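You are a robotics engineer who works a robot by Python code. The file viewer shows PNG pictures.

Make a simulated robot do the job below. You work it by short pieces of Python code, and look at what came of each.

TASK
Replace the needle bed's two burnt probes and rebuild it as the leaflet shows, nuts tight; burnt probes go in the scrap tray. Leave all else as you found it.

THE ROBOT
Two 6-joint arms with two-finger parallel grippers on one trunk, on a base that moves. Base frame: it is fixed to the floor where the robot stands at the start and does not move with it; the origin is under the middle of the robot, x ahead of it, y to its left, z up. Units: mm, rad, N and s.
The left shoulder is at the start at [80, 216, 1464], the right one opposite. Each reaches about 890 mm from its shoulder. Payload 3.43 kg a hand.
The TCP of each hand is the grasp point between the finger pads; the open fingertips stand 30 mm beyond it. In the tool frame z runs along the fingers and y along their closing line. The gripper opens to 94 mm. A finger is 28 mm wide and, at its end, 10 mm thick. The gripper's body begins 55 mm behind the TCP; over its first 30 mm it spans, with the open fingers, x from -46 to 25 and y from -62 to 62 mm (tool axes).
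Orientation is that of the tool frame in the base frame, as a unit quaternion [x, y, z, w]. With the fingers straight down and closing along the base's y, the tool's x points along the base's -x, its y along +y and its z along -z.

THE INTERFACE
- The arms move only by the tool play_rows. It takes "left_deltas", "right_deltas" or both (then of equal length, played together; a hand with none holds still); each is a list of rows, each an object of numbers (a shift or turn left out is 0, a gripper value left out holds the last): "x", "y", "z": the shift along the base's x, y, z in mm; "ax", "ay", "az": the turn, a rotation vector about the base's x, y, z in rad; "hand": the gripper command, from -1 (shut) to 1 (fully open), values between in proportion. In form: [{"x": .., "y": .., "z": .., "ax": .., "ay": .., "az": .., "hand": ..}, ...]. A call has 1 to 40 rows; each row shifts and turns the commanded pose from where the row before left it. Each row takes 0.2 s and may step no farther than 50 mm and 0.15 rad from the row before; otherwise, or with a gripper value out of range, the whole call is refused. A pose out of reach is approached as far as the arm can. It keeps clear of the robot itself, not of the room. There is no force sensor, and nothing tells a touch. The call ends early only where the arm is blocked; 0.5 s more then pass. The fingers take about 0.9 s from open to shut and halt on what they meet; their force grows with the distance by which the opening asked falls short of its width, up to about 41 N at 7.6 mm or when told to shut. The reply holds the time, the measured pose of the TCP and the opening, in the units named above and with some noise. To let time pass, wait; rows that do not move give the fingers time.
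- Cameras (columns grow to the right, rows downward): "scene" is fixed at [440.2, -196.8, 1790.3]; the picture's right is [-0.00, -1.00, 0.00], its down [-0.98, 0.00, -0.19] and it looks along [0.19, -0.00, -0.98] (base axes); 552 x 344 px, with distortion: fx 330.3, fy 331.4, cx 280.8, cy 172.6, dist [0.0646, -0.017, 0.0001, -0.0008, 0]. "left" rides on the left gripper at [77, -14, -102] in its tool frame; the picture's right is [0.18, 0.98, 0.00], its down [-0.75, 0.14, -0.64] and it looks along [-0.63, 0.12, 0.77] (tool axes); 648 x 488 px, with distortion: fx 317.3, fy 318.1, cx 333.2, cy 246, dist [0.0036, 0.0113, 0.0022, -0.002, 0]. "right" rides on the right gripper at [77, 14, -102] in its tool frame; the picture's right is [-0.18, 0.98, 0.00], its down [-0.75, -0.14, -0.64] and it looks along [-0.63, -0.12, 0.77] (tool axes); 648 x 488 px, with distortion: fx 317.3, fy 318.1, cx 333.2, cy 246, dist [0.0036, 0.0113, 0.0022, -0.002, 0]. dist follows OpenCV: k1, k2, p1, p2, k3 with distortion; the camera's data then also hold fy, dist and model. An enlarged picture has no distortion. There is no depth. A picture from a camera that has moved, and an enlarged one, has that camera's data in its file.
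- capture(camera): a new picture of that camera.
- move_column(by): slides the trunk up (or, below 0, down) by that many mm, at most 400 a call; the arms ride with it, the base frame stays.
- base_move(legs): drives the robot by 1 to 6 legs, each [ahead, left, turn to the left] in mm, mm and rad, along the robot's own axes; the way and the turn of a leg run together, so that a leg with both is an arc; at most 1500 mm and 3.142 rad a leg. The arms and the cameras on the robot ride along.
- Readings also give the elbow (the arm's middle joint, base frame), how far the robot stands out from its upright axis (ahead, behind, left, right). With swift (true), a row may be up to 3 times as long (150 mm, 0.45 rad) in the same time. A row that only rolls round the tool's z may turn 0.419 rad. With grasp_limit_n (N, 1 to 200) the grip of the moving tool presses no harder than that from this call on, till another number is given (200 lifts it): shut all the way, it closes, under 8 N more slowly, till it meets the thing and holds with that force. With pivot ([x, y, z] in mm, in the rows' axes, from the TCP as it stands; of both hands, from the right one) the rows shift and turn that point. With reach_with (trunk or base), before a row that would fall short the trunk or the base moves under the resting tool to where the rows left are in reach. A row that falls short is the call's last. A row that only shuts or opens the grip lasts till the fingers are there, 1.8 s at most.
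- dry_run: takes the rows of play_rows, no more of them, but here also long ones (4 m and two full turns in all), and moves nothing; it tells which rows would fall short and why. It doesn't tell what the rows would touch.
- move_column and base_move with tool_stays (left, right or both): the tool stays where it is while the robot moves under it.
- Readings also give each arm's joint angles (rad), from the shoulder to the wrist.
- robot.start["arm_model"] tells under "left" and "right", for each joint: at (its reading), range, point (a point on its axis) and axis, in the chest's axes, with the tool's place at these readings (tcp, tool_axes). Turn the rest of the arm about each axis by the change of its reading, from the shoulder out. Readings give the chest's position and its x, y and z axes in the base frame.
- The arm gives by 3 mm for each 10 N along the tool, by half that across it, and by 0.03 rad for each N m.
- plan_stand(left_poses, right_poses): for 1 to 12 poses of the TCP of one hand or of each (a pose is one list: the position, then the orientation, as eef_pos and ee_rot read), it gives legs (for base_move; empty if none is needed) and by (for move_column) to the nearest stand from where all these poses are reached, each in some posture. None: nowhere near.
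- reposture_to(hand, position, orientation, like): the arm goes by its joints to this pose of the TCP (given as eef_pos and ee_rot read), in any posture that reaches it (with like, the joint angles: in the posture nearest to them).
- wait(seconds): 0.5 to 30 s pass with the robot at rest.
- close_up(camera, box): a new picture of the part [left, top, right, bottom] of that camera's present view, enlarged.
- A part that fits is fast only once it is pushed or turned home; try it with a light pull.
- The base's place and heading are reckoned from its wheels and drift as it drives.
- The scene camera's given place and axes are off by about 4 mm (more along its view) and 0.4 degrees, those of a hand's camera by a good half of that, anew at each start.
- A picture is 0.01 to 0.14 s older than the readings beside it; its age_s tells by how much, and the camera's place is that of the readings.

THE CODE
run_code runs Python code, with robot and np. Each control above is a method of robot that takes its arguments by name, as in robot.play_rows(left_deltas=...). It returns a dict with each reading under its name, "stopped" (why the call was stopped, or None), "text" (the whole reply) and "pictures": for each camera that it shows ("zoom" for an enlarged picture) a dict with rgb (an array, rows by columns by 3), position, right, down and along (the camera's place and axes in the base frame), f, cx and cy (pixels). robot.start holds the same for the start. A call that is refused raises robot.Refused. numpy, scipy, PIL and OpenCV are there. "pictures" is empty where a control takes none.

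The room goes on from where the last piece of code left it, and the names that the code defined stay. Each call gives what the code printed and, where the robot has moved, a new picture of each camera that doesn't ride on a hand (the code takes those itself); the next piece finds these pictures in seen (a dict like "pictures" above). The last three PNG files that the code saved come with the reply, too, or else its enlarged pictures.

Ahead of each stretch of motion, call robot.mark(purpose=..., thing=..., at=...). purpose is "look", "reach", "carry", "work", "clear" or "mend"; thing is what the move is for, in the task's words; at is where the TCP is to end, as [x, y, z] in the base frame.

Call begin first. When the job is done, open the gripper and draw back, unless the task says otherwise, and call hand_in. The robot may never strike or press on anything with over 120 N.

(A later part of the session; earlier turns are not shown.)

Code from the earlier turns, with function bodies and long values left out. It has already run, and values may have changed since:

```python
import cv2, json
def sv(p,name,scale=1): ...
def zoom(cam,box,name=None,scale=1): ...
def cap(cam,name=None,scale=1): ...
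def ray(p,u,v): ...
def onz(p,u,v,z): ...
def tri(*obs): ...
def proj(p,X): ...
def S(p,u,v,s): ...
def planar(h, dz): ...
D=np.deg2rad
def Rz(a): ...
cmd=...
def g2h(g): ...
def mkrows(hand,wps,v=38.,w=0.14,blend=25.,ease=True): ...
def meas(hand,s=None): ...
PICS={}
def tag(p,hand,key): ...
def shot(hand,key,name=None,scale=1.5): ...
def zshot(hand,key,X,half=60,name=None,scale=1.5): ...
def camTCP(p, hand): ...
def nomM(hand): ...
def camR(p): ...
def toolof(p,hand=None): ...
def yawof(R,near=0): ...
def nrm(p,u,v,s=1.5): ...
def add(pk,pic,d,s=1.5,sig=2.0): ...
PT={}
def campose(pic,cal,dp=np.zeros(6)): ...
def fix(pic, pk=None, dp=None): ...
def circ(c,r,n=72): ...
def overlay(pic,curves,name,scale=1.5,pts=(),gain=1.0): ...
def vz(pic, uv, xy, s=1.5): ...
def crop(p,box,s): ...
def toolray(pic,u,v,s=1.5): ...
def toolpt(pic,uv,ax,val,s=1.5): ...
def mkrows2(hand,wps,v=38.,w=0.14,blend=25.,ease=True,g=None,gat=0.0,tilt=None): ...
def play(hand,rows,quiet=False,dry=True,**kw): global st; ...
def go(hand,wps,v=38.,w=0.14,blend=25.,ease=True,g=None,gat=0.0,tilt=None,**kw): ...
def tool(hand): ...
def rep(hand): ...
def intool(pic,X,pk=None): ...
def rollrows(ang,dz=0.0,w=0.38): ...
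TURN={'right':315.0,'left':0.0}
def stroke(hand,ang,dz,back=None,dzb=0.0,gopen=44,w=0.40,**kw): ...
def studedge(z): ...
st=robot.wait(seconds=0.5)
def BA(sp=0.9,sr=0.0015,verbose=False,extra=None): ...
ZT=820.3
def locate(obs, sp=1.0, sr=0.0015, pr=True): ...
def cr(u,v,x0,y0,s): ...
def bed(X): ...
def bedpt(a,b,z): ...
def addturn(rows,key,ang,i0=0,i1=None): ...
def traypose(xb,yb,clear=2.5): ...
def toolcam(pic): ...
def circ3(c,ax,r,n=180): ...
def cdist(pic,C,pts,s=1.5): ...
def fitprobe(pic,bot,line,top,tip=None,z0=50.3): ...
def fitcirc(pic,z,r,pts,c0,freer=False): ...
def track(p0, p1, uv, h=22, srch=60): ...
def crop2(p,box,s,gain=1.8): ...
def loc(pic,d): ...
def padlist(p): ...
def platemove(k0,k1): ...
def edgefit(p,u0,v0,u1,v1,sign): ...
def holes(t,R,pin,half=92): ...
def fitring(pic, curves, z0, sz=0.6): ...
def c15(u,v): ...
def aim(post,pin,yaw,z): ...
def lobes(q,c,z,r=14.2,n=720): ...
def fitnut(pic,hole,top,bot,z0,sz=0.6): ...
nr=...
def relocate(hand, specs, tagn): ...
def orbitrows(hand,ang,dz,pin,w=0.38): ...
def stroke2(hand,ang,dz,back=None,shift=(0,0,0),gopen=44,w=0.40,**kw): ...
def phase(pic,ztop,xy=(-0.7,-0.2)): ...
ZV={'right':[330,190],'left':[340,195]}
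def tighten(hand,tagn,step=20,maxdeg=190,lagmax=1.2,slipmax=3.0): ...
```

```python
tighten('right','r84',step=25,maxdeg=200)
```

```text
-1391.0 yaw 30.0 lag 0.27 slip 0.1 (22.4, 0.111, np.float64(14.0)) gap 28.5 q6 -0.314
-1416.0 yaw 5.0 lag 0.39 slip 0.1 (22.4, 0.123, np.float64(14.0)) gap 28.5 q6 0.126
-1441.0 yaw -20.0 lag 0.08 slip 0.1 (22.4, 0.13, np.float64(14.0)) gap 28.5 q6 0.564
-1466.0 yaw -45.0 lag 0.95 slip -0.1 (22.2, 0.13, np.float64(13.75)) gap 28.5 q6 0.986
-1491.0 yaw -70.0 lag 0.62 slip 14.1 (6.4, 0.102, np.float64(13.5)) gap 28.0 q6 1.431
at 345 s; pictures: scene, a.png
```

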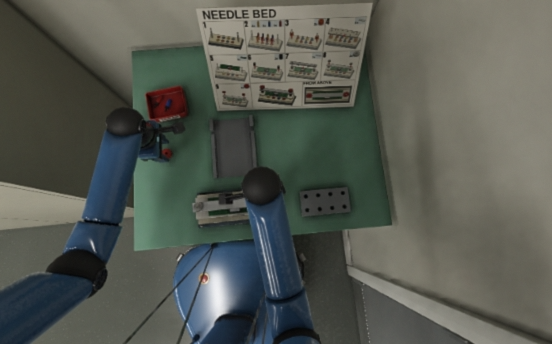

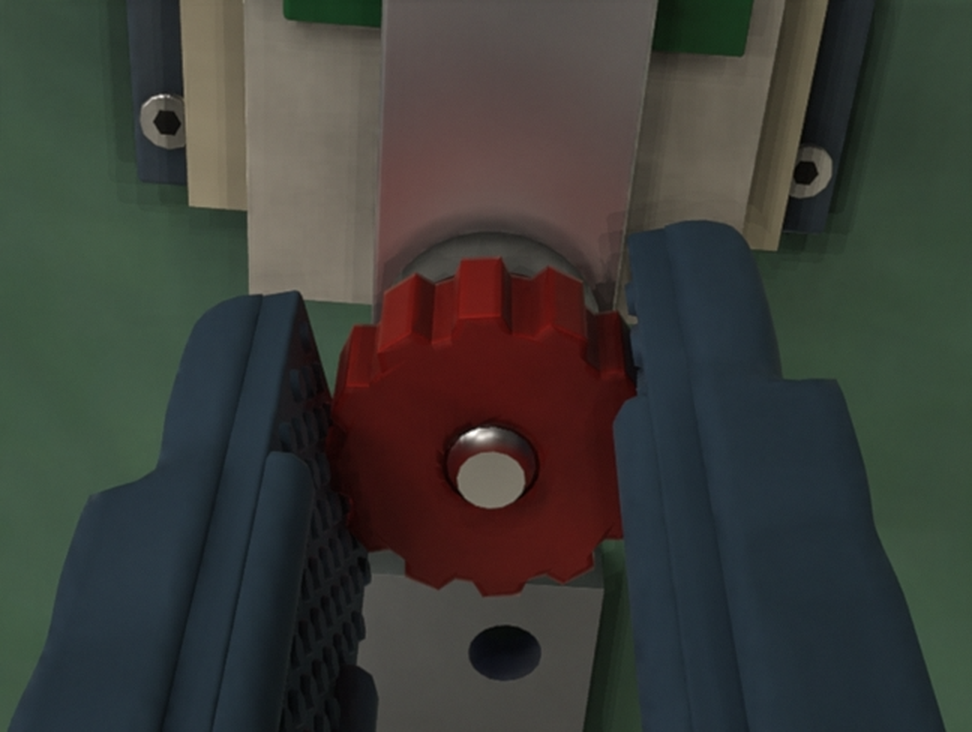

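```python
x,t,R=locate([(PICS['r84_5'],{'scrFR':(164,122),'scrBR':(806,173),'blkFR':(188,206),'blkBR':(779,251),'postR':(491,479)})])
q=fix(PICS['r84_5'],dp=x)
def wphase(q,c,z,pts):
    out=[]
    for uv in pts:
        X=onz(q,*c15(*uv),z); d=X[:2]-c[:2]; out.append((round(float(np.rad2deg(np.arctan2(d[1],d[0]))%30),1),round(float(np.linalg.norm(d)),2)))
    return out
print(wphase(q,PT['postR'],933.9,[(485,595),(522,592),(440,588),(407,574),(566,583),(594,568),(458,319),(501,316)]))
print(list(PICS.keys()))
```

```text
locate res [ 0.67  0.53  0.36 -0.43  0.74 -0.25 -0.93 -0.49 -0.38  0.38] TCP [ 543.45 -154.84  953.24] -cmd [-0.23  0.47  0.07] yaw -69.23 tilt [-2.27 -3.76]
[(8.1, 14.98), (21.8, 14.89), (21.4, 14.94), (7.9, 14.78), (8.1, 15.25), (20.0, 15.2), (20.8, 14.66), (6.7, 14.74)]
['r1', 'zr3', 'zr4', 'l1', 'r2', 'r3', 'zr5', 'zr6', 'r4', 'zr7', 'zr8', 'zr9', 'zr10', 'zr11', 'zr12', 'r5', 'zr13', 'r6', 'zr14', 'zr15', 'zr16', 'zr17', 'r7', 'zr18', 'zr19', 'zr20', 'zr21', 'zs0', 'nutR_inhand', 't1', 'r8', 'nutR_down', 'w1', 'r9', 'rest1', 'washR_grip', 'washR_grip2', 'washR_grip3', 'washR_grip4', 'washR_grip5', 't2', 'r12', 'washR_down', 'r13', 'l2', 'l3', 'zl3a', 'zl3b', 'zl3c', 'zl3d', 'l4', 'ln1', 'l5', 'ln2', 'ln3', 'ln4', 'ln5', 't3', 'l6', 'nutL_down', 'l7', 'washL_grip', 't4', 'washL_down', 'r14', 'r14z', 'bar_pre', 'bar_grip', 'bar_gripA', 'bar_gripB', 'bar_up', 'r15', 'bar_set0', 'bar_set1', 'r16', 'r17', 'r17f', 'r17z', 'spacR_grip', 't5', 'r18', 'spacR_down', 'r19', 'l8', 'spacL_grip', 't6', 'spacL_down', 'r20', 'r20a', 'r20b', 'plate_pre', 'plate_grip', 'plate_gripA', 'plate_gripB', 'plate_mid', 'plate_up', 'plate_upL', 'plate_upR', 'r21', 'plate_set', 'r22', 'r22a', 'r22b', 'r22c', 'r22d', 'r23', 'l9', 'l10', 'l11', 'l12', 'l13', 'l14', 'l15', 'l16',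 'l17', 'l18', 'l19', 'l20', 'r24', 'r25', 'r26', 'r26z', 'r27', 'r27z', 'r28', 'r28z', 'r29', 'r29z', 'r30', 'r30z', 'r31', 'r31z', 'r32', 'r32z', 'r33z', 'r34z', 'r35', 'r36', 'r36f', 'r37', 'r38', 'r38z', 'r39', 'r39z', 'r40z', 'r41z', 'r42', 'r42a', 'r42b', 'r43', 'r43a', 'r43b', 'plate_pre2', 'plate_grip2', 'plate_grip2A', 'plate_grip2B', 'r44', 'r44L', 'r44R', 'r44A', 'r44B', 'r45', 'r45L', 'r45R', 'r46', 'r46L', 'r46R', 'r47', 'r47L', 'r47R', 'r48', 'r48a', 'r49', 'r50', 'r51', 'r51z', 'r52', 'r53', 'r54', 'l21', 'r54a', 'l22', 'l23', 'l23z', 'l24', 'l25', 'r55', 'r55a', 'r55b', 'r56', 'r56a', 'r56b', 'r57', 'r58', 'r58a', 'r58b', 'r58c', 'l58', 'r59', 'r59a', 'r59b', 'r60', 'r60a', 'r60b', 's61', 'l61', 'r62', 'r62a', 'r63', 'r63a', 'r64', 'r64a', 'r64b', 'r65a', 'r66a', 'r67', 'l67', 'l67a', 'l68', 'l68a', 'l69', 'l69a', 'l70a', 'l71a', 'r71a', 'l72a', 'r72a', 'r73a', 'r74a', 'r74', 'r75', 'r75a', 'r75b', 'r75c', 'r75d', 'r76a', 'r76b', 'r76c', 'r76n', 'r77a', 'r77b', 'r77c', 'r78a', 'r78b', 'r78c', 'r78n', 'r79n', 'r79', 'r80n', 'r81n', 'r82n', 'r83n', 'r84_0', 'r84_1', 'r84_2', 'r84_3', 'r84_4', 'r84_5']
at 345 s; pictures: none, as the robot has not moved
```

```python
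for i in range(2):
    play('right',rollrows(D(-13),0,0.12),quiet=True); TURN['right']-=13
    p=zshot('right','r85_%d'%i,ZV['right'],70,'ab'[i]+'.png'); ph=phase(p,19.3)
    _,y,_=meas('right'); t,y2,R=tool('right')
    print('lag',round(np.rad2deg(y-cmd['right']['yaw']),2),round(np.rad2deg(y2-cmd['right']['yaw']),2),ph,'world',round((np.rad2deg(y2)-ph[0])%30,1),'gap',st['right_finger_gap'])
ph=phase(PICS['r84_5'],19.3); print('before',ph,(-69.23-ph[0])%30)
```

```text
lag 1.19 1.13 (3.5, 0.094, np.float64(15.0)) world 4.6 gap 28.2
lag 0.73 0.73 (20.4, 0.095, np.float64(15.25)) world 4.3 gap 28.6
before (7.2, 0.107, np.float64(14.5)) 13.569999999999993
at 347 s; pictures: scene, a.png, b.png
```

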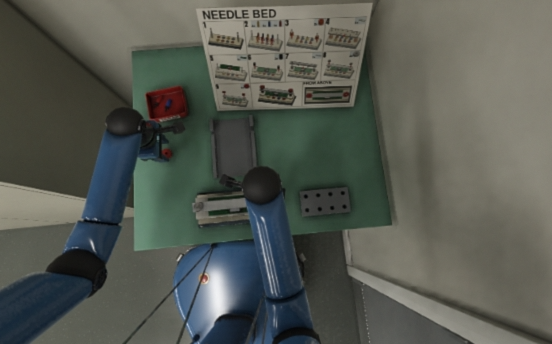

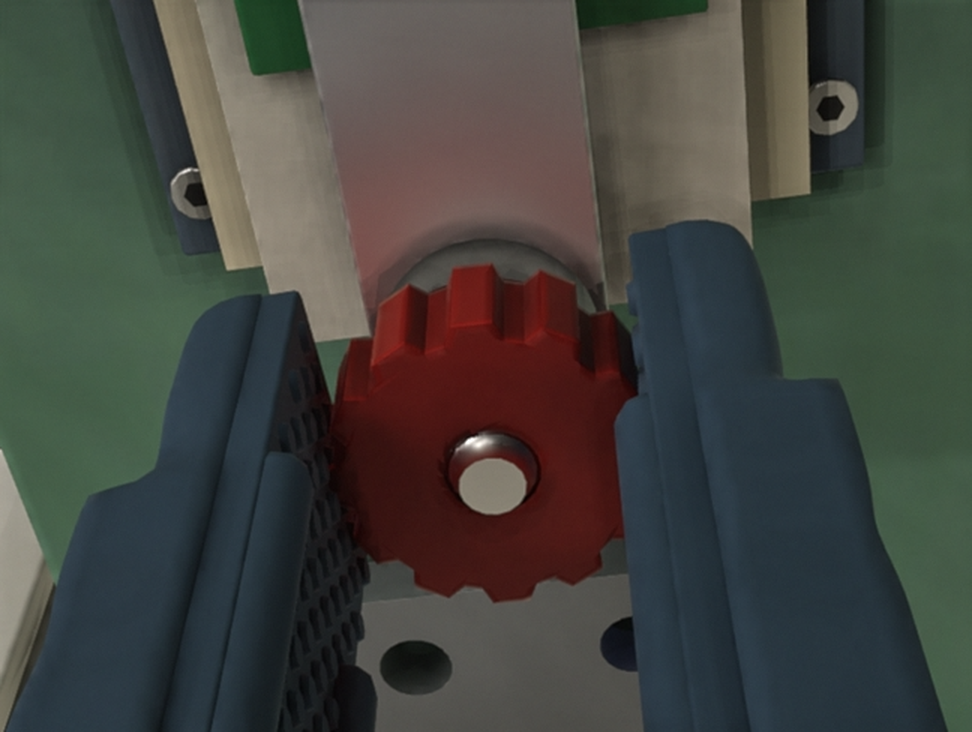

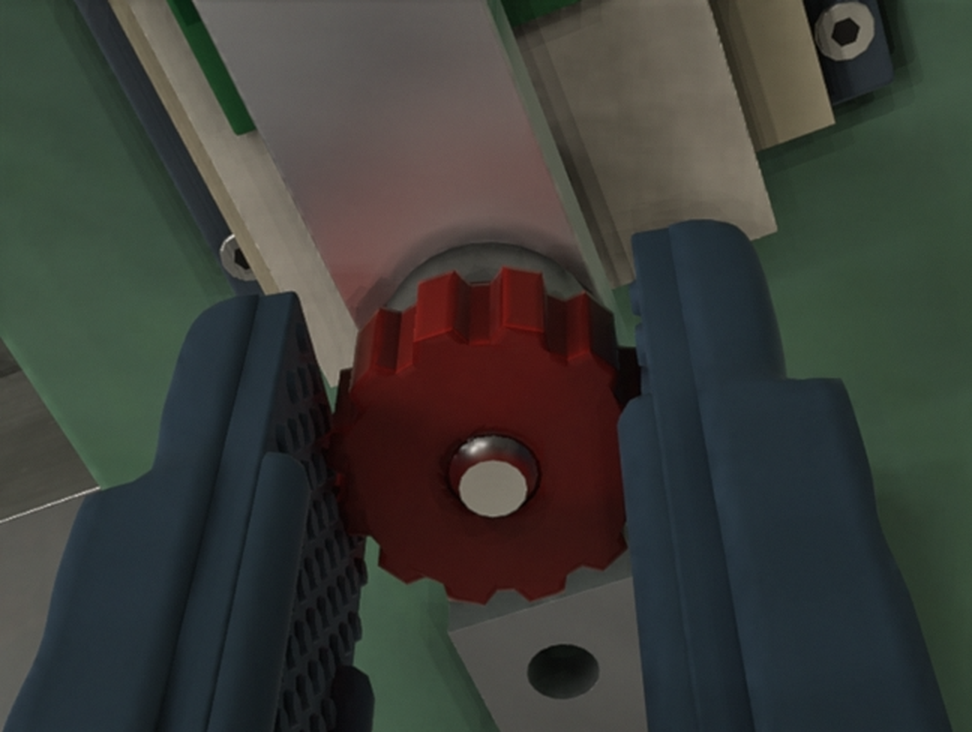

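```python
for i,a in enumerate((15,15)):
    play('right',rollrows(D(-a),0,0.12),quiet=True); TURN['right']-=a
    p=zshot('right','r86_%d'%i,ZV['right'],70,'ab'[i]+'.png'); ph=phase(p,19.0)
    _,y,_=meas('right'); t,y2,R=tool('right')
    print('lag',round(np.rad2deg(y-cmd['right']['yaw']),2),round(np.rad2deg(y2-cmd['right']['yaw']),2),ph,'world',round((np.rad2deg(y2)-ph[0])%30,1),'gap',st['right_finger_gap'],np.rad2deg(cmd['right']['yaw']))
```

```text
lag 1.21 1.06 (5.6, 0.112, np.float64(15.25)) world 4.5 gap 27.9 -111.00000000000014
lag 0.77 0.65 (22.0, 0.122, np.float64(14.75)) world 2.6 gap 28.8 -126.00000000000016
at 349 s; pictures: scene, a.png, b.png
```

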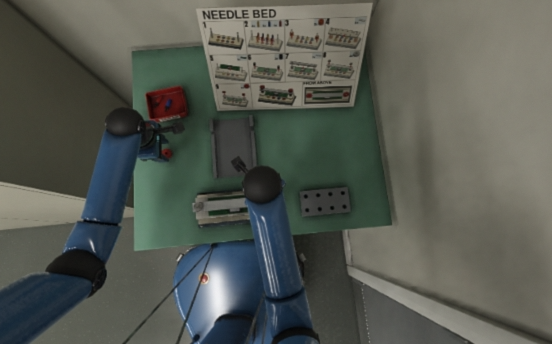

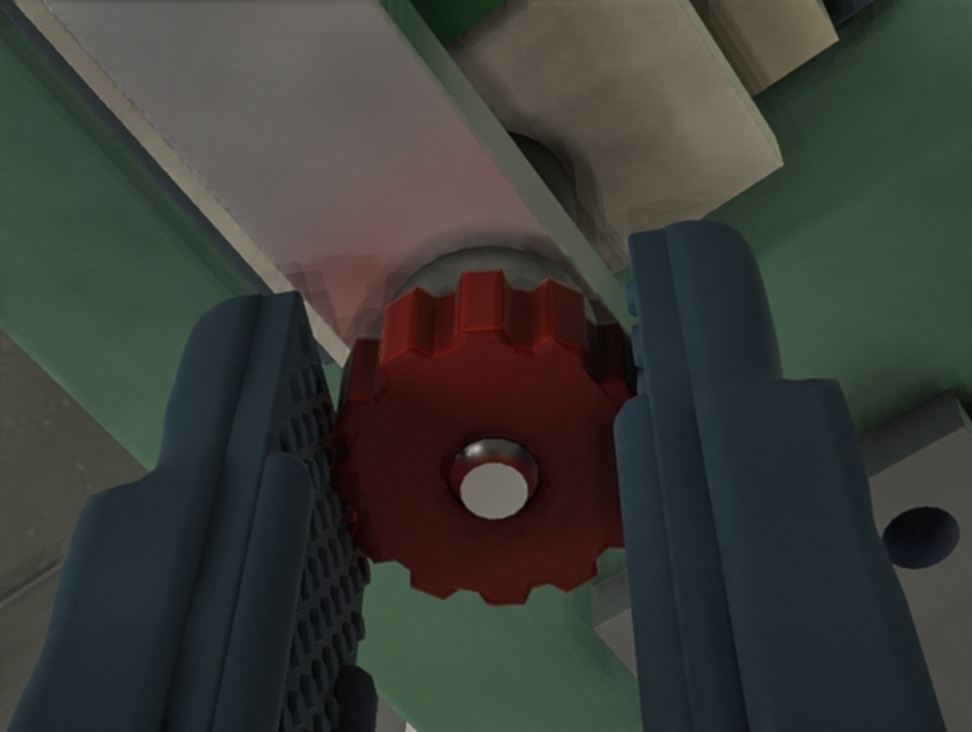

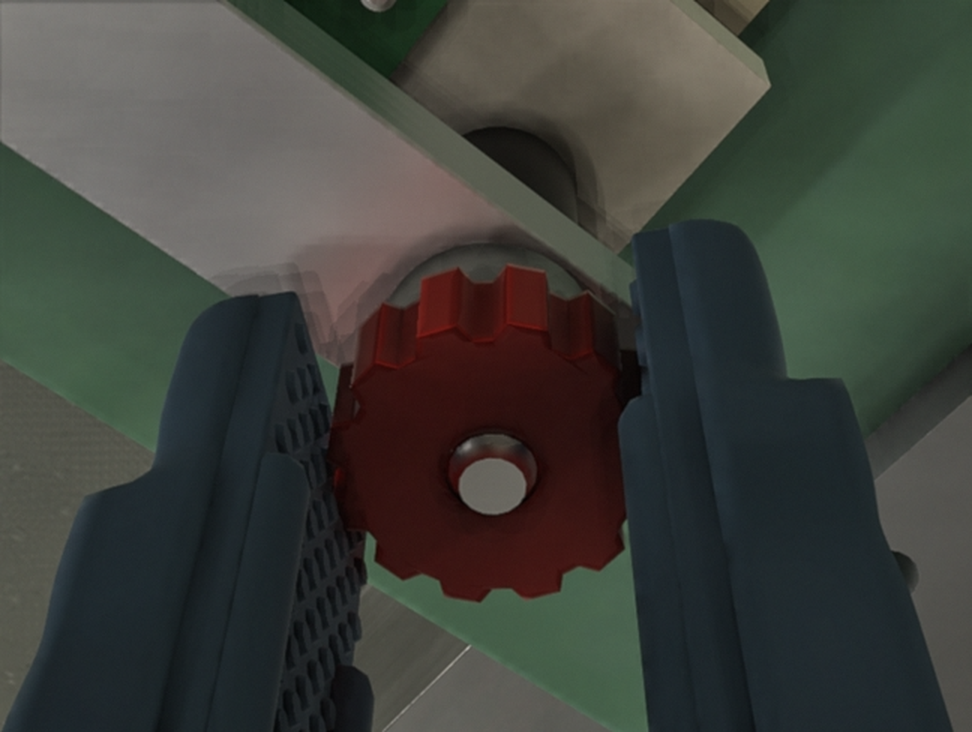

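```python
robot.mark(purpose='clear',thing='right nut',at=[590,-340,1000])
play('right',[dict(hand=g2h(50))],quiet=True)
go('right',[dict(p=[543.7,-155.3,984],b=14),dict(p=[590,-340,1000],yaw=D(-100))])
zshot('left','l87a',[340,175],70,'a.png')
zoom('scene',[185,170,295,240],'b.png',1.5); rep('left')
```

```text
right t=352.3 cmd [ 590. -340. 1000.] yaw -100.00 | cam-cmd [ 3.24 -0.9   0.06] dyaw -0.09 tilt [ 0.47 -0.97] | eef-cmd [ 4.5  0.1 -0.5] -0.14 gap 49.9 q [0.37, 0.021, 0.0, 1.993, -0.002, -2.014, 1.377] chest 1463.8
left t=352.3 cmd [689.  148.5 885. ] yaw 95.10 | cam-cmd [ 0.14  2.57 -2.81] dyaw 0.37 tilt [ 2.47 -2.07] | eef-cmd [-0.4  4.2 -3.6] 0.17 gap 43.7 q [-0.152, 0.194, 0.0, 1.405, 0.002, -1.597, 1.815] chest 1463.8
at 352 s; pictures: scene, a.png, b.png
```

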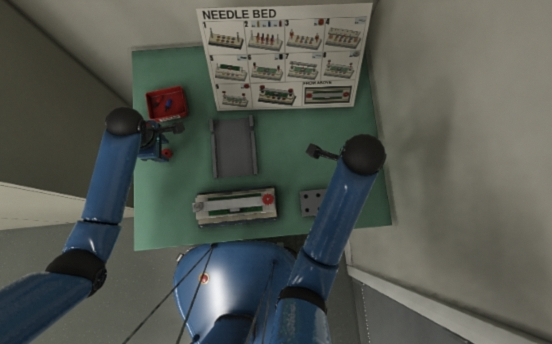

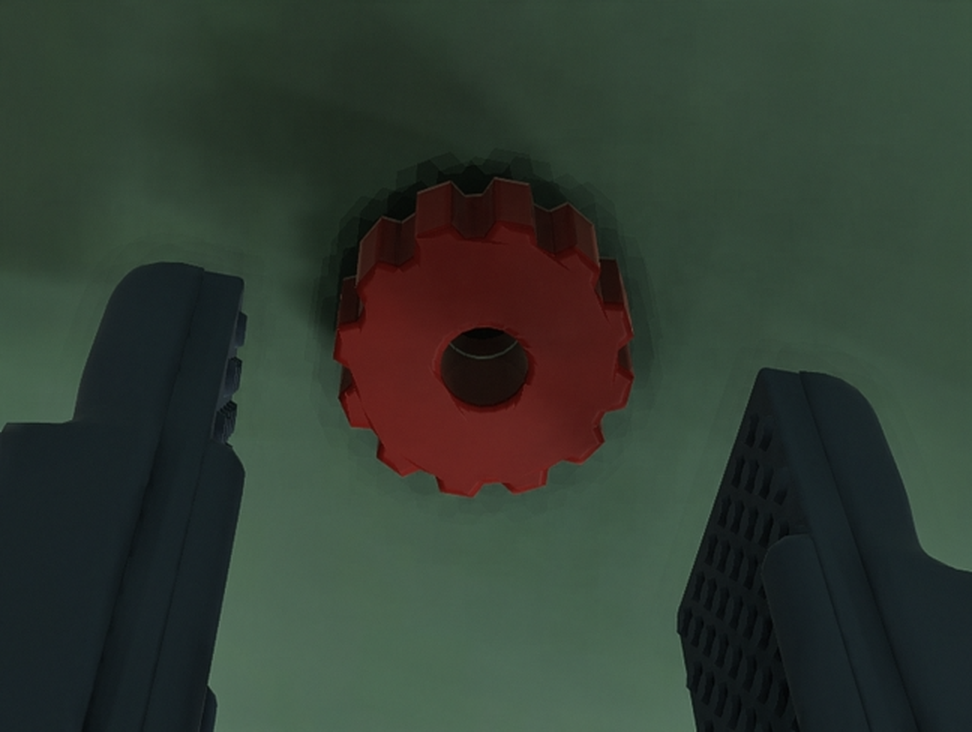

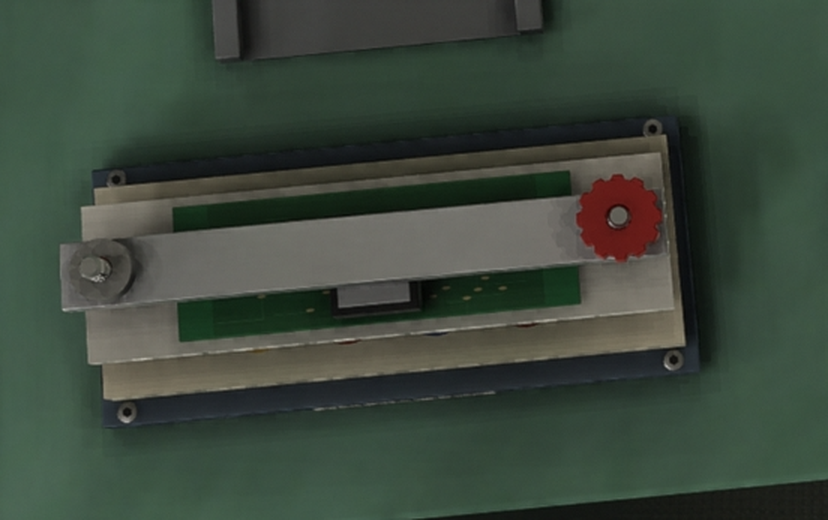

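```python
t,y,R=tool('left')
nl=fitnut(PICS['l87a'],[(441,367),(528,367),(485,328),(485,405)],[(333,356),(633,375),(632,338),(473,497),(440,491),(514,493),(545,487),(349,425),(628,404)],[(449,181),(496,177),(418,193),(529,183)],t[2]-ZT)
print(t,t+R@nl)
```

```text
nut in tool [ 0.22  0.47 61.94  4.26 15.01  3.86] res [-0.06  0.5   0.66 -1.21 -0.4  -0.73 -1.19  0.37 -0.04 -0.21  1.32  0.45  0.62  0.01  0.2  -0.55  0.27  0.07 -0.31  0.06]
[689.14 151.07 882.19] [688.85 150.68 820.26]
at 352 s; pictures: none, as the robot has not moved
```

```python
robot.mark(purpose='reach',thing='left nut',at=[688.9,150.7,854.3])
go('left',[dict(p=[688.6,148.4,854.6])],v=14)
zshot('left','l88a',[340,195],70,'a.png')
```

```text
left t=353.4 cmd [688.6 148.4 854.6] yaw 95.10 | cam-cmd [ 1.55  2.77 -0.34] dyaw 0.27 tilt [ 1.35 -1.48] | eef-cmd [-0.2  2.6 -1.1] 0.17 gap 43.7 q [-0.154, 0.204, 0.0, 1.304, 0.002, -1.506, 1.815] chest 1463.8
at 353 s; pictures: scene, a.png
```

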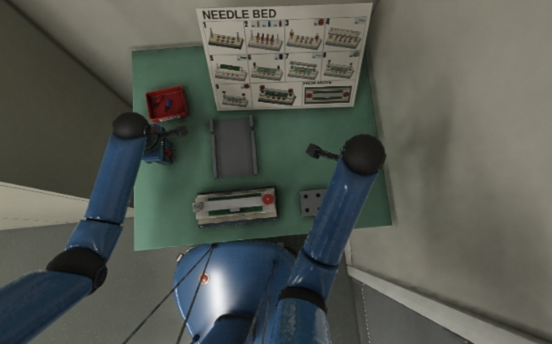

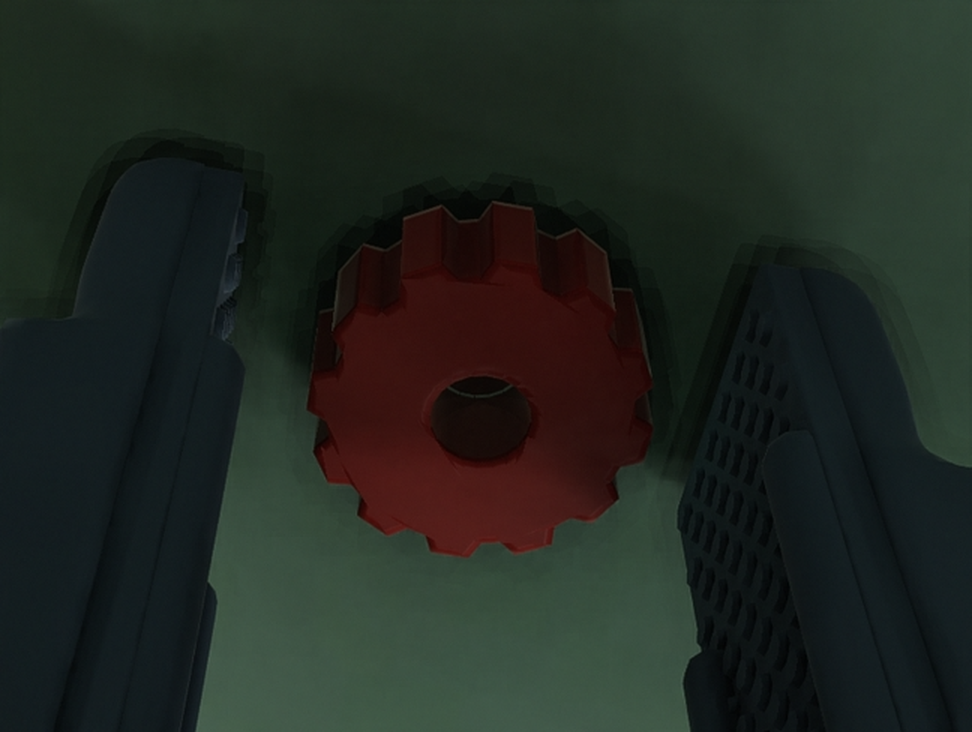

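```python
t,y,R=tool('left')
nl=fitnut(PICS['l88a'],[(431,418),(531,418),(481,376),(481,460)],[(307,408),(653,428),(652,383),(467,557),(430,550),(517,552),(551,545),(327,481),(646,460)],[(442,205),(493,201),(404,218),(532,208)],t[2]-ZT)
play('left',[dict(hand=-1)])
zshot('left','l89a',[340,195],70,'a.png')
```

```text
nut in tool [ 0.06 -0.18 34.    4.28 15.04  3.94] res [ 0.01  0.13  0.81 -1.04 -0.6  -0.54 -1.    0.65 -0.05 -0.26  0.95  0.35  0.89  0.03  0.16 -0.22 -0.04  0.07 -0.2   0.14]
left t=354.4 cmd [688.6 148.4 854.6] yaw 95.10 | cam-cmd [1.77 2.77 0.16] dyaw 0.27 tilt [ 1.52 -1.45] | eef-cmd [ 0.1  2.6 -0.6] 0.17 gap 28.7 q [-0.154, 0.204, 0.0, 1.304, 0.002, -1.508, 1.815] chest 1463.8
at 354 s; pictures: scene, a.png
```

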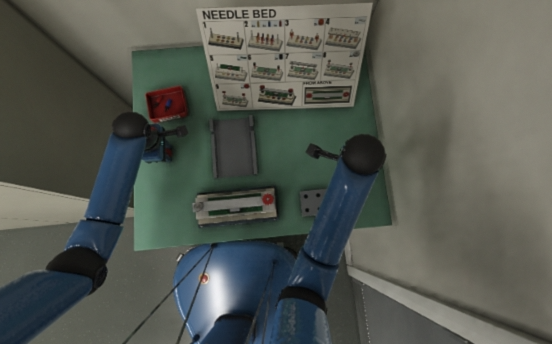

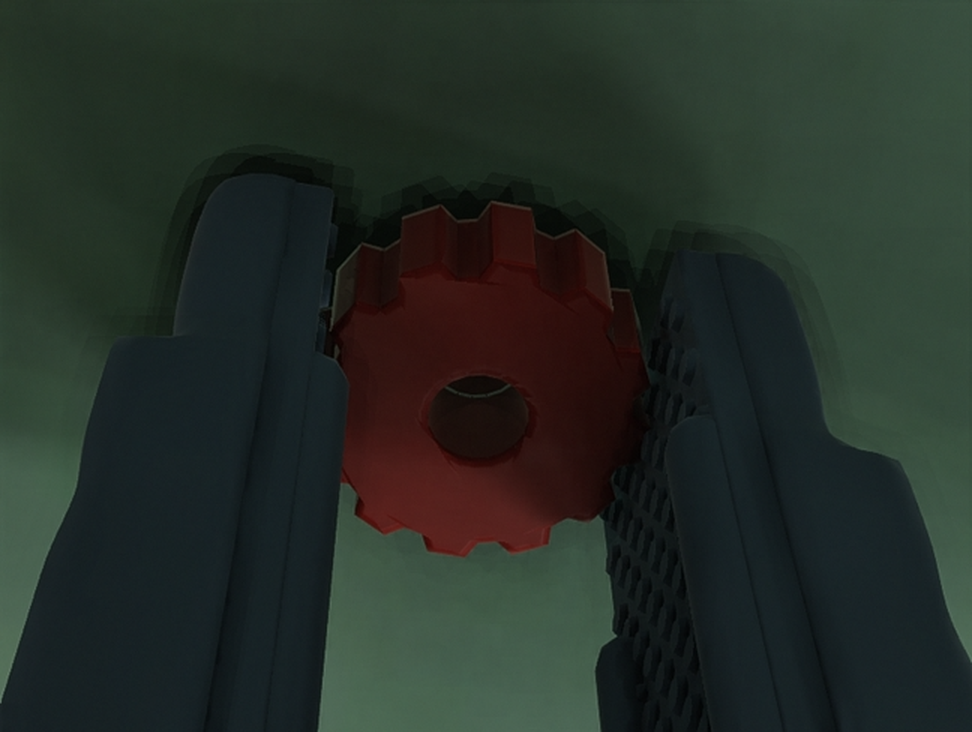

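```python
nl=fitnut(PICS['l89a'],[(429,417),(529,417),(479,375),(479,459)],[(465,556),(428,549),(515,552),(549,545),(386,533),(356,513)],[(440,205),(491,201),(402,218),(531,208)],34.1,0.3)
tg=aim(PT['postL'],nl,D(119.2),974.6); print(tg)
robot.mark(purpose='carry',thing='left nut',at=[tg[0],tg[1],958])
c=tg-[0.7,2.0,0]
go('left',[dict(p=[688.6,148.4,895]),dict(p=[585,70,983],yaw=D(110),b=35),dict(p=[c[0]+4,c[1]+3,983],yaw=D(118.5),b=10,v=25),dict(p=c,yaw=D(119),v=8)])
p=shot('left','l90','a.png')
zshot('left','l90a',[340,175],80,'b.png')
```

```text
nut in tool [ 0.17 -0.31 34.1   4.28 15.18  4.59] res [ 0.4  -0.25  0.36 -0.58  0.45 -0.2  -0.09  1.   -0.23 -0.27  0.01  0.05 -0.23 -0.16 -0.01  0.28  0.79]
[524.51  27.35 974.6 ]
left t=356.9 cmd [523.81  25.35 974.6 ] yaw 119.00 | cam-cmd [ 0.01  1.09 -1.68] dyaw 0.26 tilt [-3.31  2.62] | eef-cmd [1.59 2.05 0.7 ] 0.17 gap 28.7 q [-0.639, -0.079, 0.0, 2.019, -0.003, -1.946, 2.717] chest 1463.8
at 357 s; pictures: scene, a.png, b.png
```

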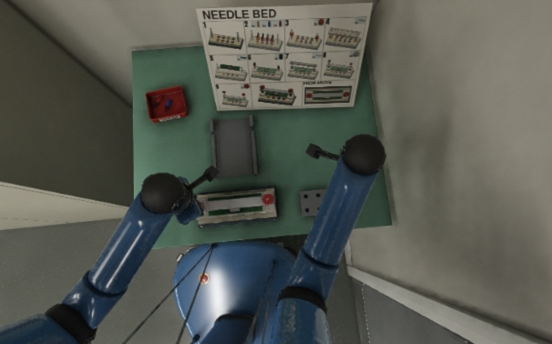

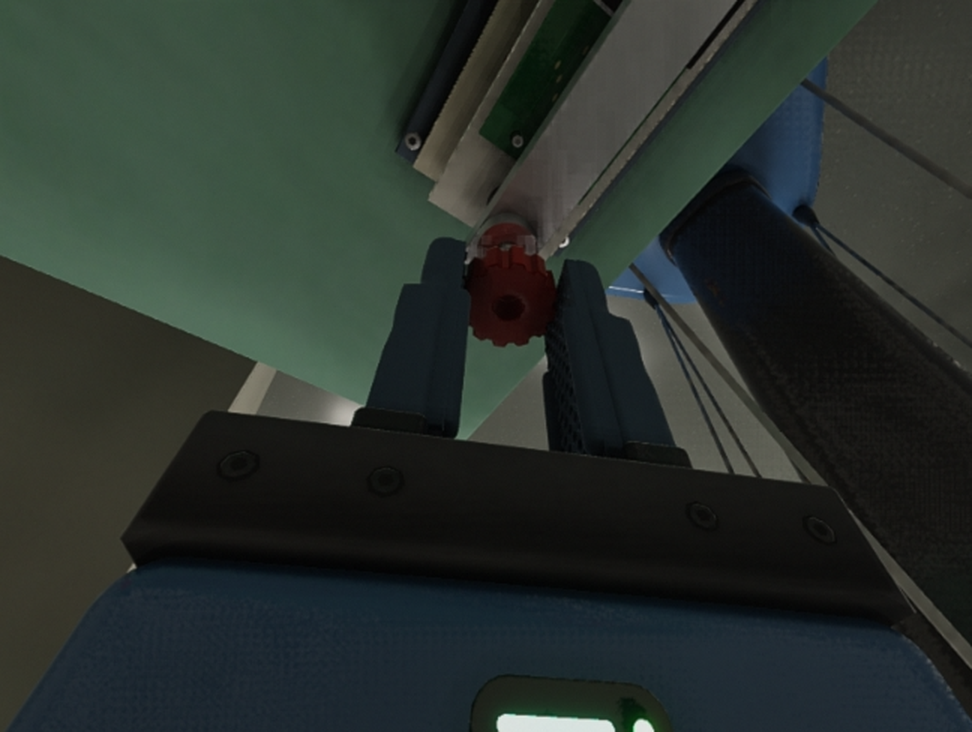

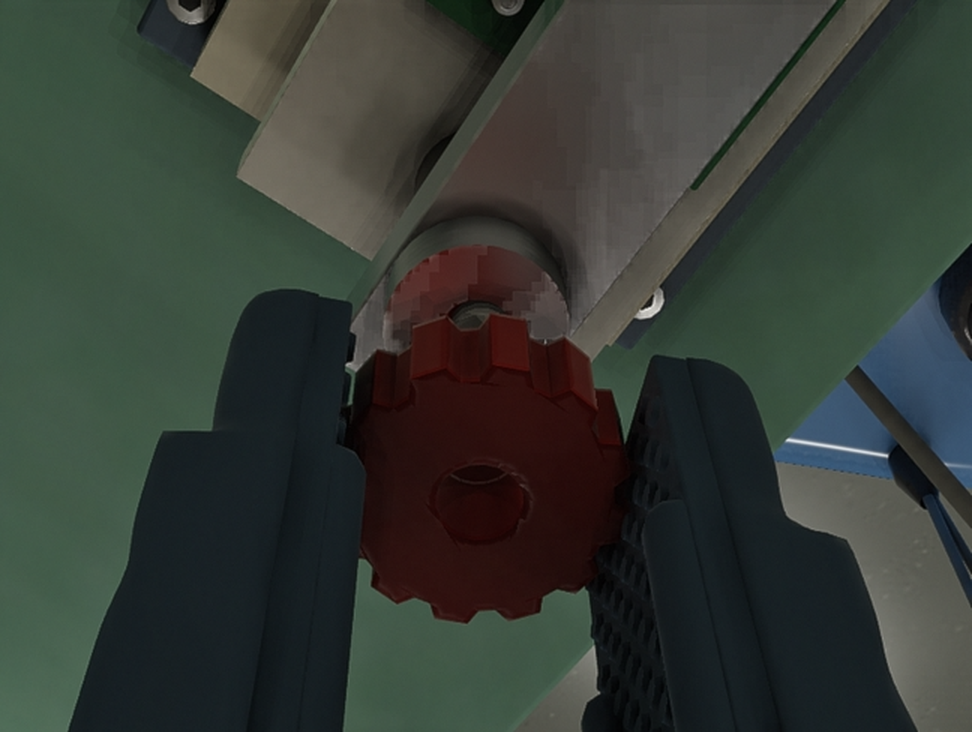

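```python
zshot('left','l90b',[325,128],55,'a.png')
```

```text
at 357 s; pictures: a.png
```

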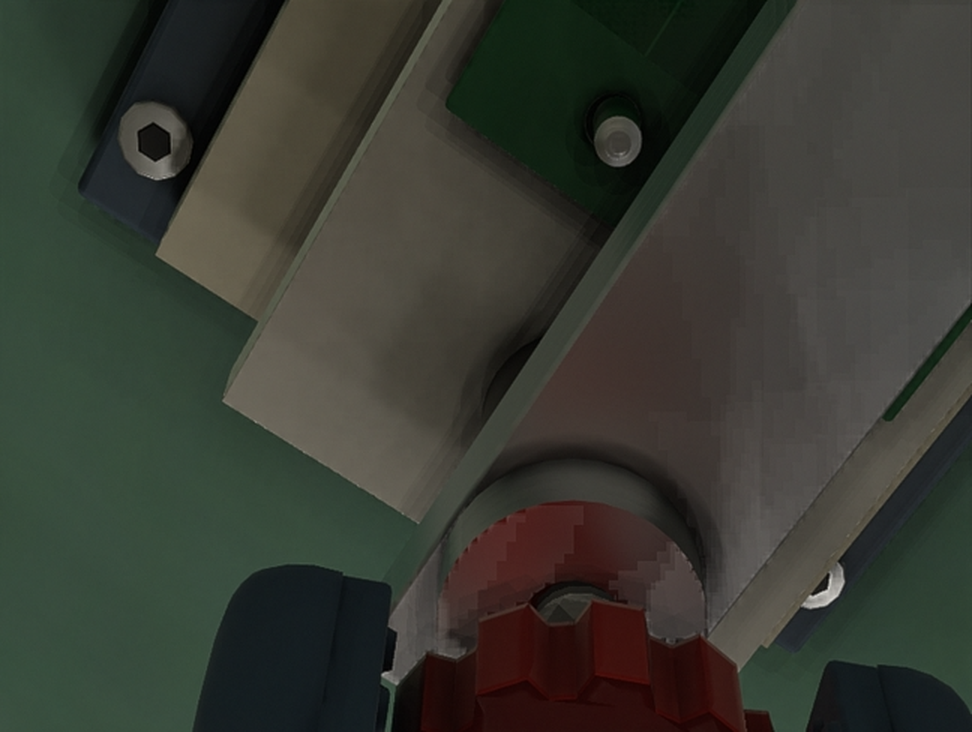

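```python
SL=[('l90b',[325,128],55,{'scrBL':(154,142),'blkBL':(156,256),'scrFL':(817,584),'blkFL':(767,647)})]
x,t,R=locate([(PICS['l90b'],SL[0][3])])
print('nut - post',t+R@nl-PT['postL'])
q=fix(PICS['l90b'],dp=x); P0=PT['postL']
c,res=fitcirc(q,919.4,11,[(575,500),(480,540),(665,535),(442,612),(706,606)],P0[:2]); print('washer',c,res)
print('plBL',onz(q,*c15(223,401),877.7),PT['plBL'],'pin',onz(q,*c15(618,144),883.9),PT['pinL'])
overlay(q,[circ([P0[0],P0[1],z],11) for z in (911.3,919.4)]+[circ([P0[0],P0[1],919.4],4)],'a.png',gain=1.5)
```

```text
locate res [-0.41  0.2  -0.17 -0.58 -0.03 -0.46  0.16  1.09] TCP [525.16  27.79 973.92] -cmd [ 1.35  2.44 -0.68] yaw 119.25 tilt [-2.99  3.05]
nut - post [0.55 0.55 3.37]
washer [525.29  27.77  10.99] [ 2.99 -1.13 -1.04 -3.25 -3.32 -0.73]
plBL [552.4   46.37 877.7 ] [551.93  45.71 877.78] pin [539.73   4.32 883.9 ] [539.31   3.8  883.93]
at 357 s; pictures: a.png
```

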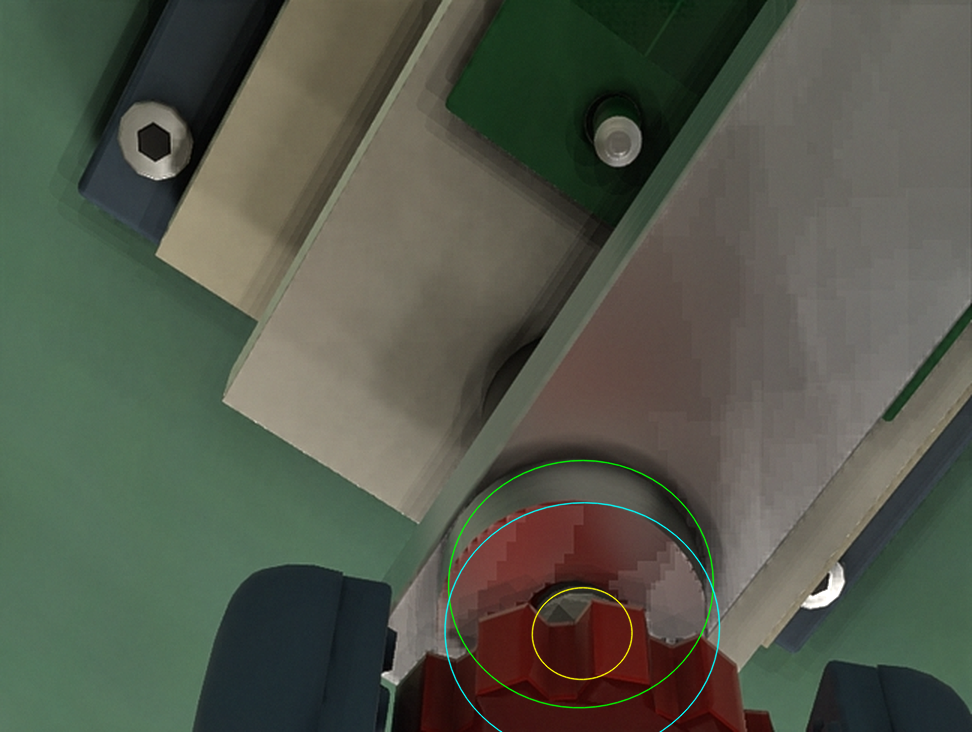

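```python
go('left',[dict(dp=[-0.25,-0.25,-2],b=0.5,v=2.5),dict(dp=[0,0,-15.3])],v=3.5)
(x,t,R),SL2=relocate('left',SL,'l91')
print('nut - post',t+R@nl-PT['postL'])
zshot('left','l91n',[340,195],70,'a.png')
```

```text
left t=358.5 cmd [523.56  25.1  957.3 ] yaw 119.00 | cam-cmd [1.12 2.37 0.79] dyaw 0.25 tilt [2.07 4.87] | eef-cmd [1.44 2.2  2.3 ] 0.23 gap 28.7 q [-0.644, -0.091, 0.0, 1.981, -0.005, -1.894, 2.721] chest 1463.9
lost scrFL 0.699921190738678
lost blkFL 0.797260582447052
locate res [ 0.    0.2   0.06 -0.24] TCP [524.57  27.15 957.92] -cmd [1.01 2.05 0.62] yaw 119.25 tilt [2.02 4.8 ]
nut - post [  0.13  -0.04 -12.62]
at 359 s; pictures: scene, a.png
```

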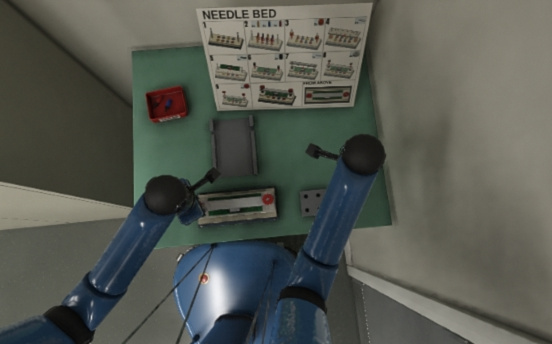

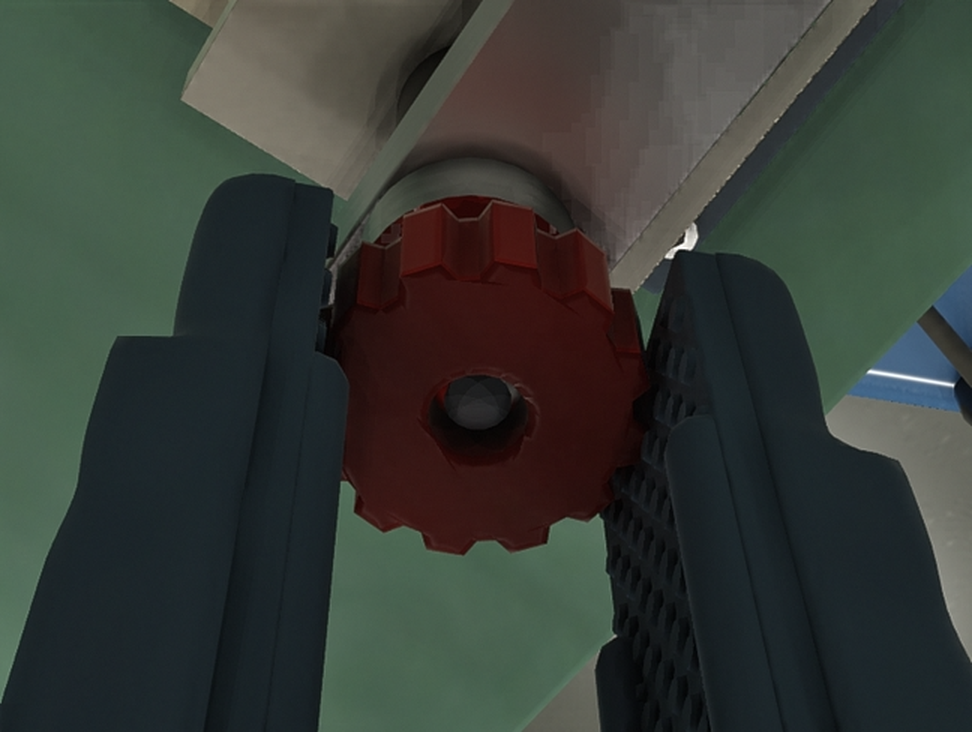

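```python
robot.mark(purpose='work',thing='left nut',at=[524.9,27.4,954])
play('left',orbitrows('left',D(-314),-1.9,nl,0.38)); TURN['left']=-314
zshot('left','l92n',[340,195],70,'a.png'); p=shot('left','l92','b.png')
```

```text
left t=362.1 cmd [523.67  24.84 955.4 ] yaw -195.00 | cam-cmd [0.7  1.02 2.19] dyaw 0.36 tilt [-2.1   3.76] | eef-cmd [0.13 1.46 2.9 ] 0.30 gap 28.7 q [-0.641, -0.089, 0.0, 1.976, 0.0, -1.892, -2.759] chest 1463.8
at 362 s; pictures: scene, a.png, b.png
```

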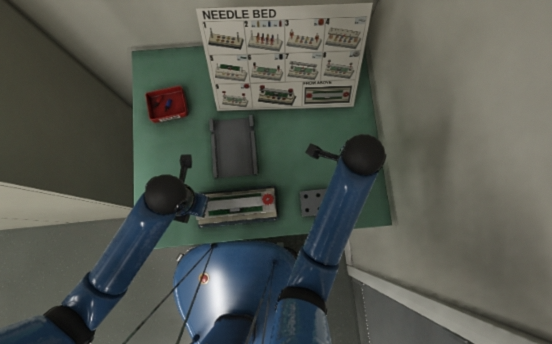

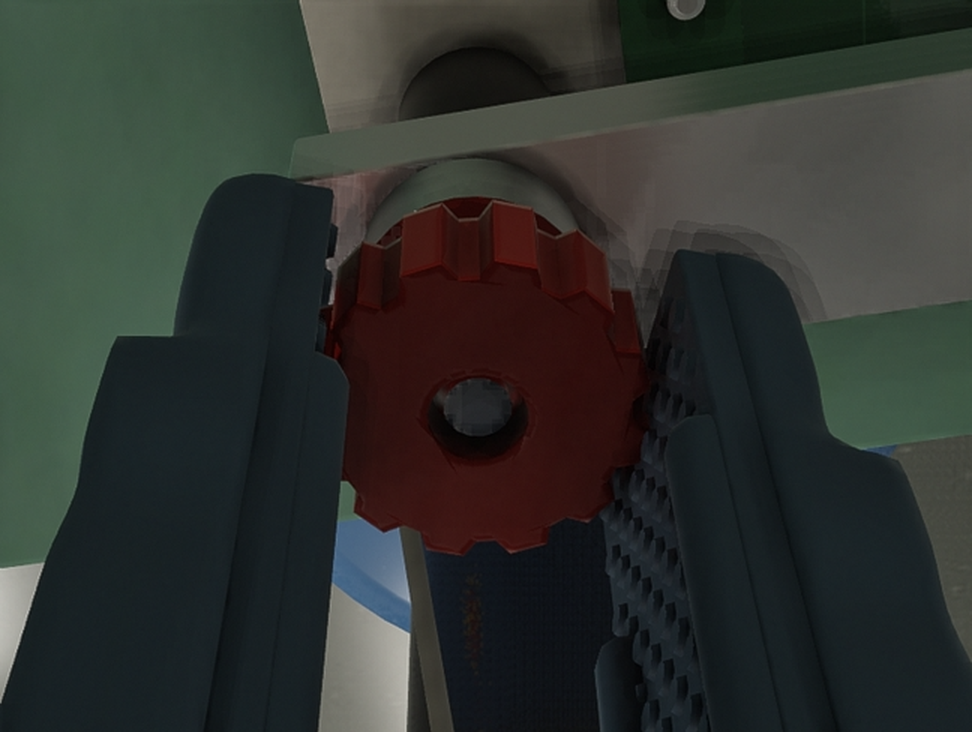

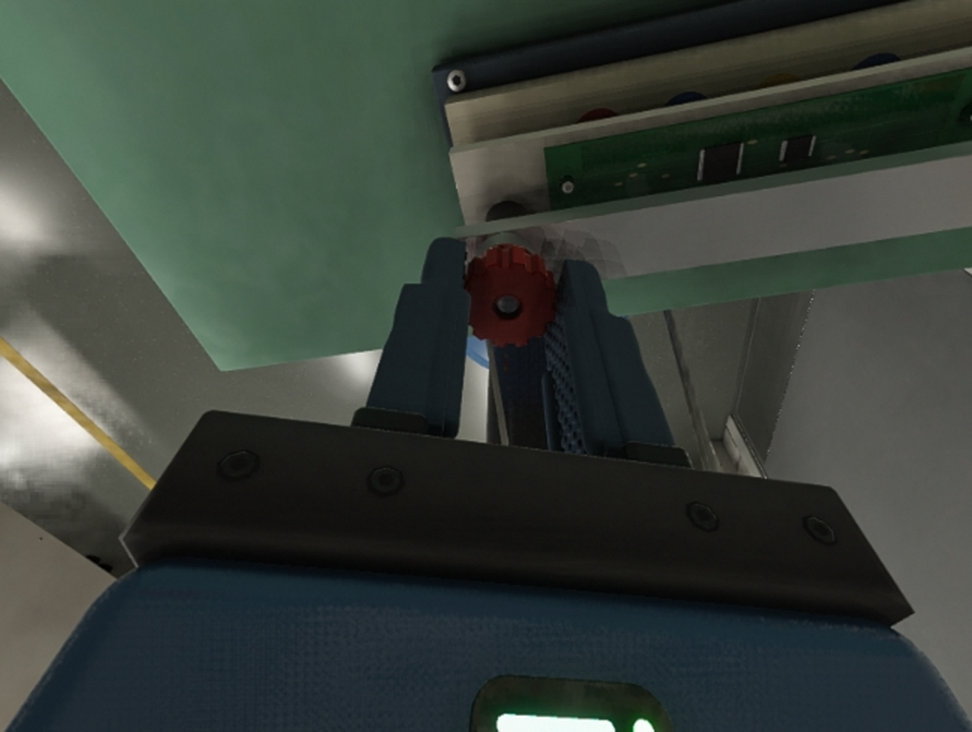

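```python
stroke2('left',D(-314),-1.1,shift=(0.3,0.5,1.0))
zshot('left','l93n',[340,195],70,'a.png')
stroke2('left',D(-314),-1.1)
zshot('left','l94n',[340,195],70,'b.png')
stroke2('left',D(-314),-1.1)
zshot('left','l95n',[340,195],70,'c.png'); print(TURN)
```

```text
left t=369.9 cmd [523.97  25.34 955.3 ] yaw -195.00 | cam-cmd [1.68 1.21 1.01] dyaw -0.10 tilt [1.18 0.33] | eef-cmd [1.03 0.56 0.7 ] -0.06 gap 28.2 q [-0.641, -0.091, 0.0, 1.972, -0.002, -1.883, -2.766] chest 1464.0
left t=377.9 cmd [523.97  25.34 954.2 ] yaw -195.00 | cam-cmd [0.56 1.43 1.18] dyaw 0.06 tilt [ 0.15 -2.18] | eef-cmd [0.13 1.56 0.8 ] -0.06 gap 28.5 q [-0.639, -0.094, 0.0, 1.974, 0.002, -1.878, -2.765] chest 1464.0
left t=385.9 cmd [523.97  25.34 953.1 ] yaw -195.00 | cam-cmd [0.9  1.07 0.24] dyaw 0.27 tilt [-2.12 -3.93] | eef-cmd [0.03 0.36 0.3 ] 0.18 gap 28.2 q [-0.635, -0.096, 0.0, 1.967, 0.005, -1.871, -2.763] chest 1464.0
{'right': np.float64(-1547.0), 'left': np.float64(-1256.0)}
at 386 s; pictures: scene, a.png, b.png, c.png
```

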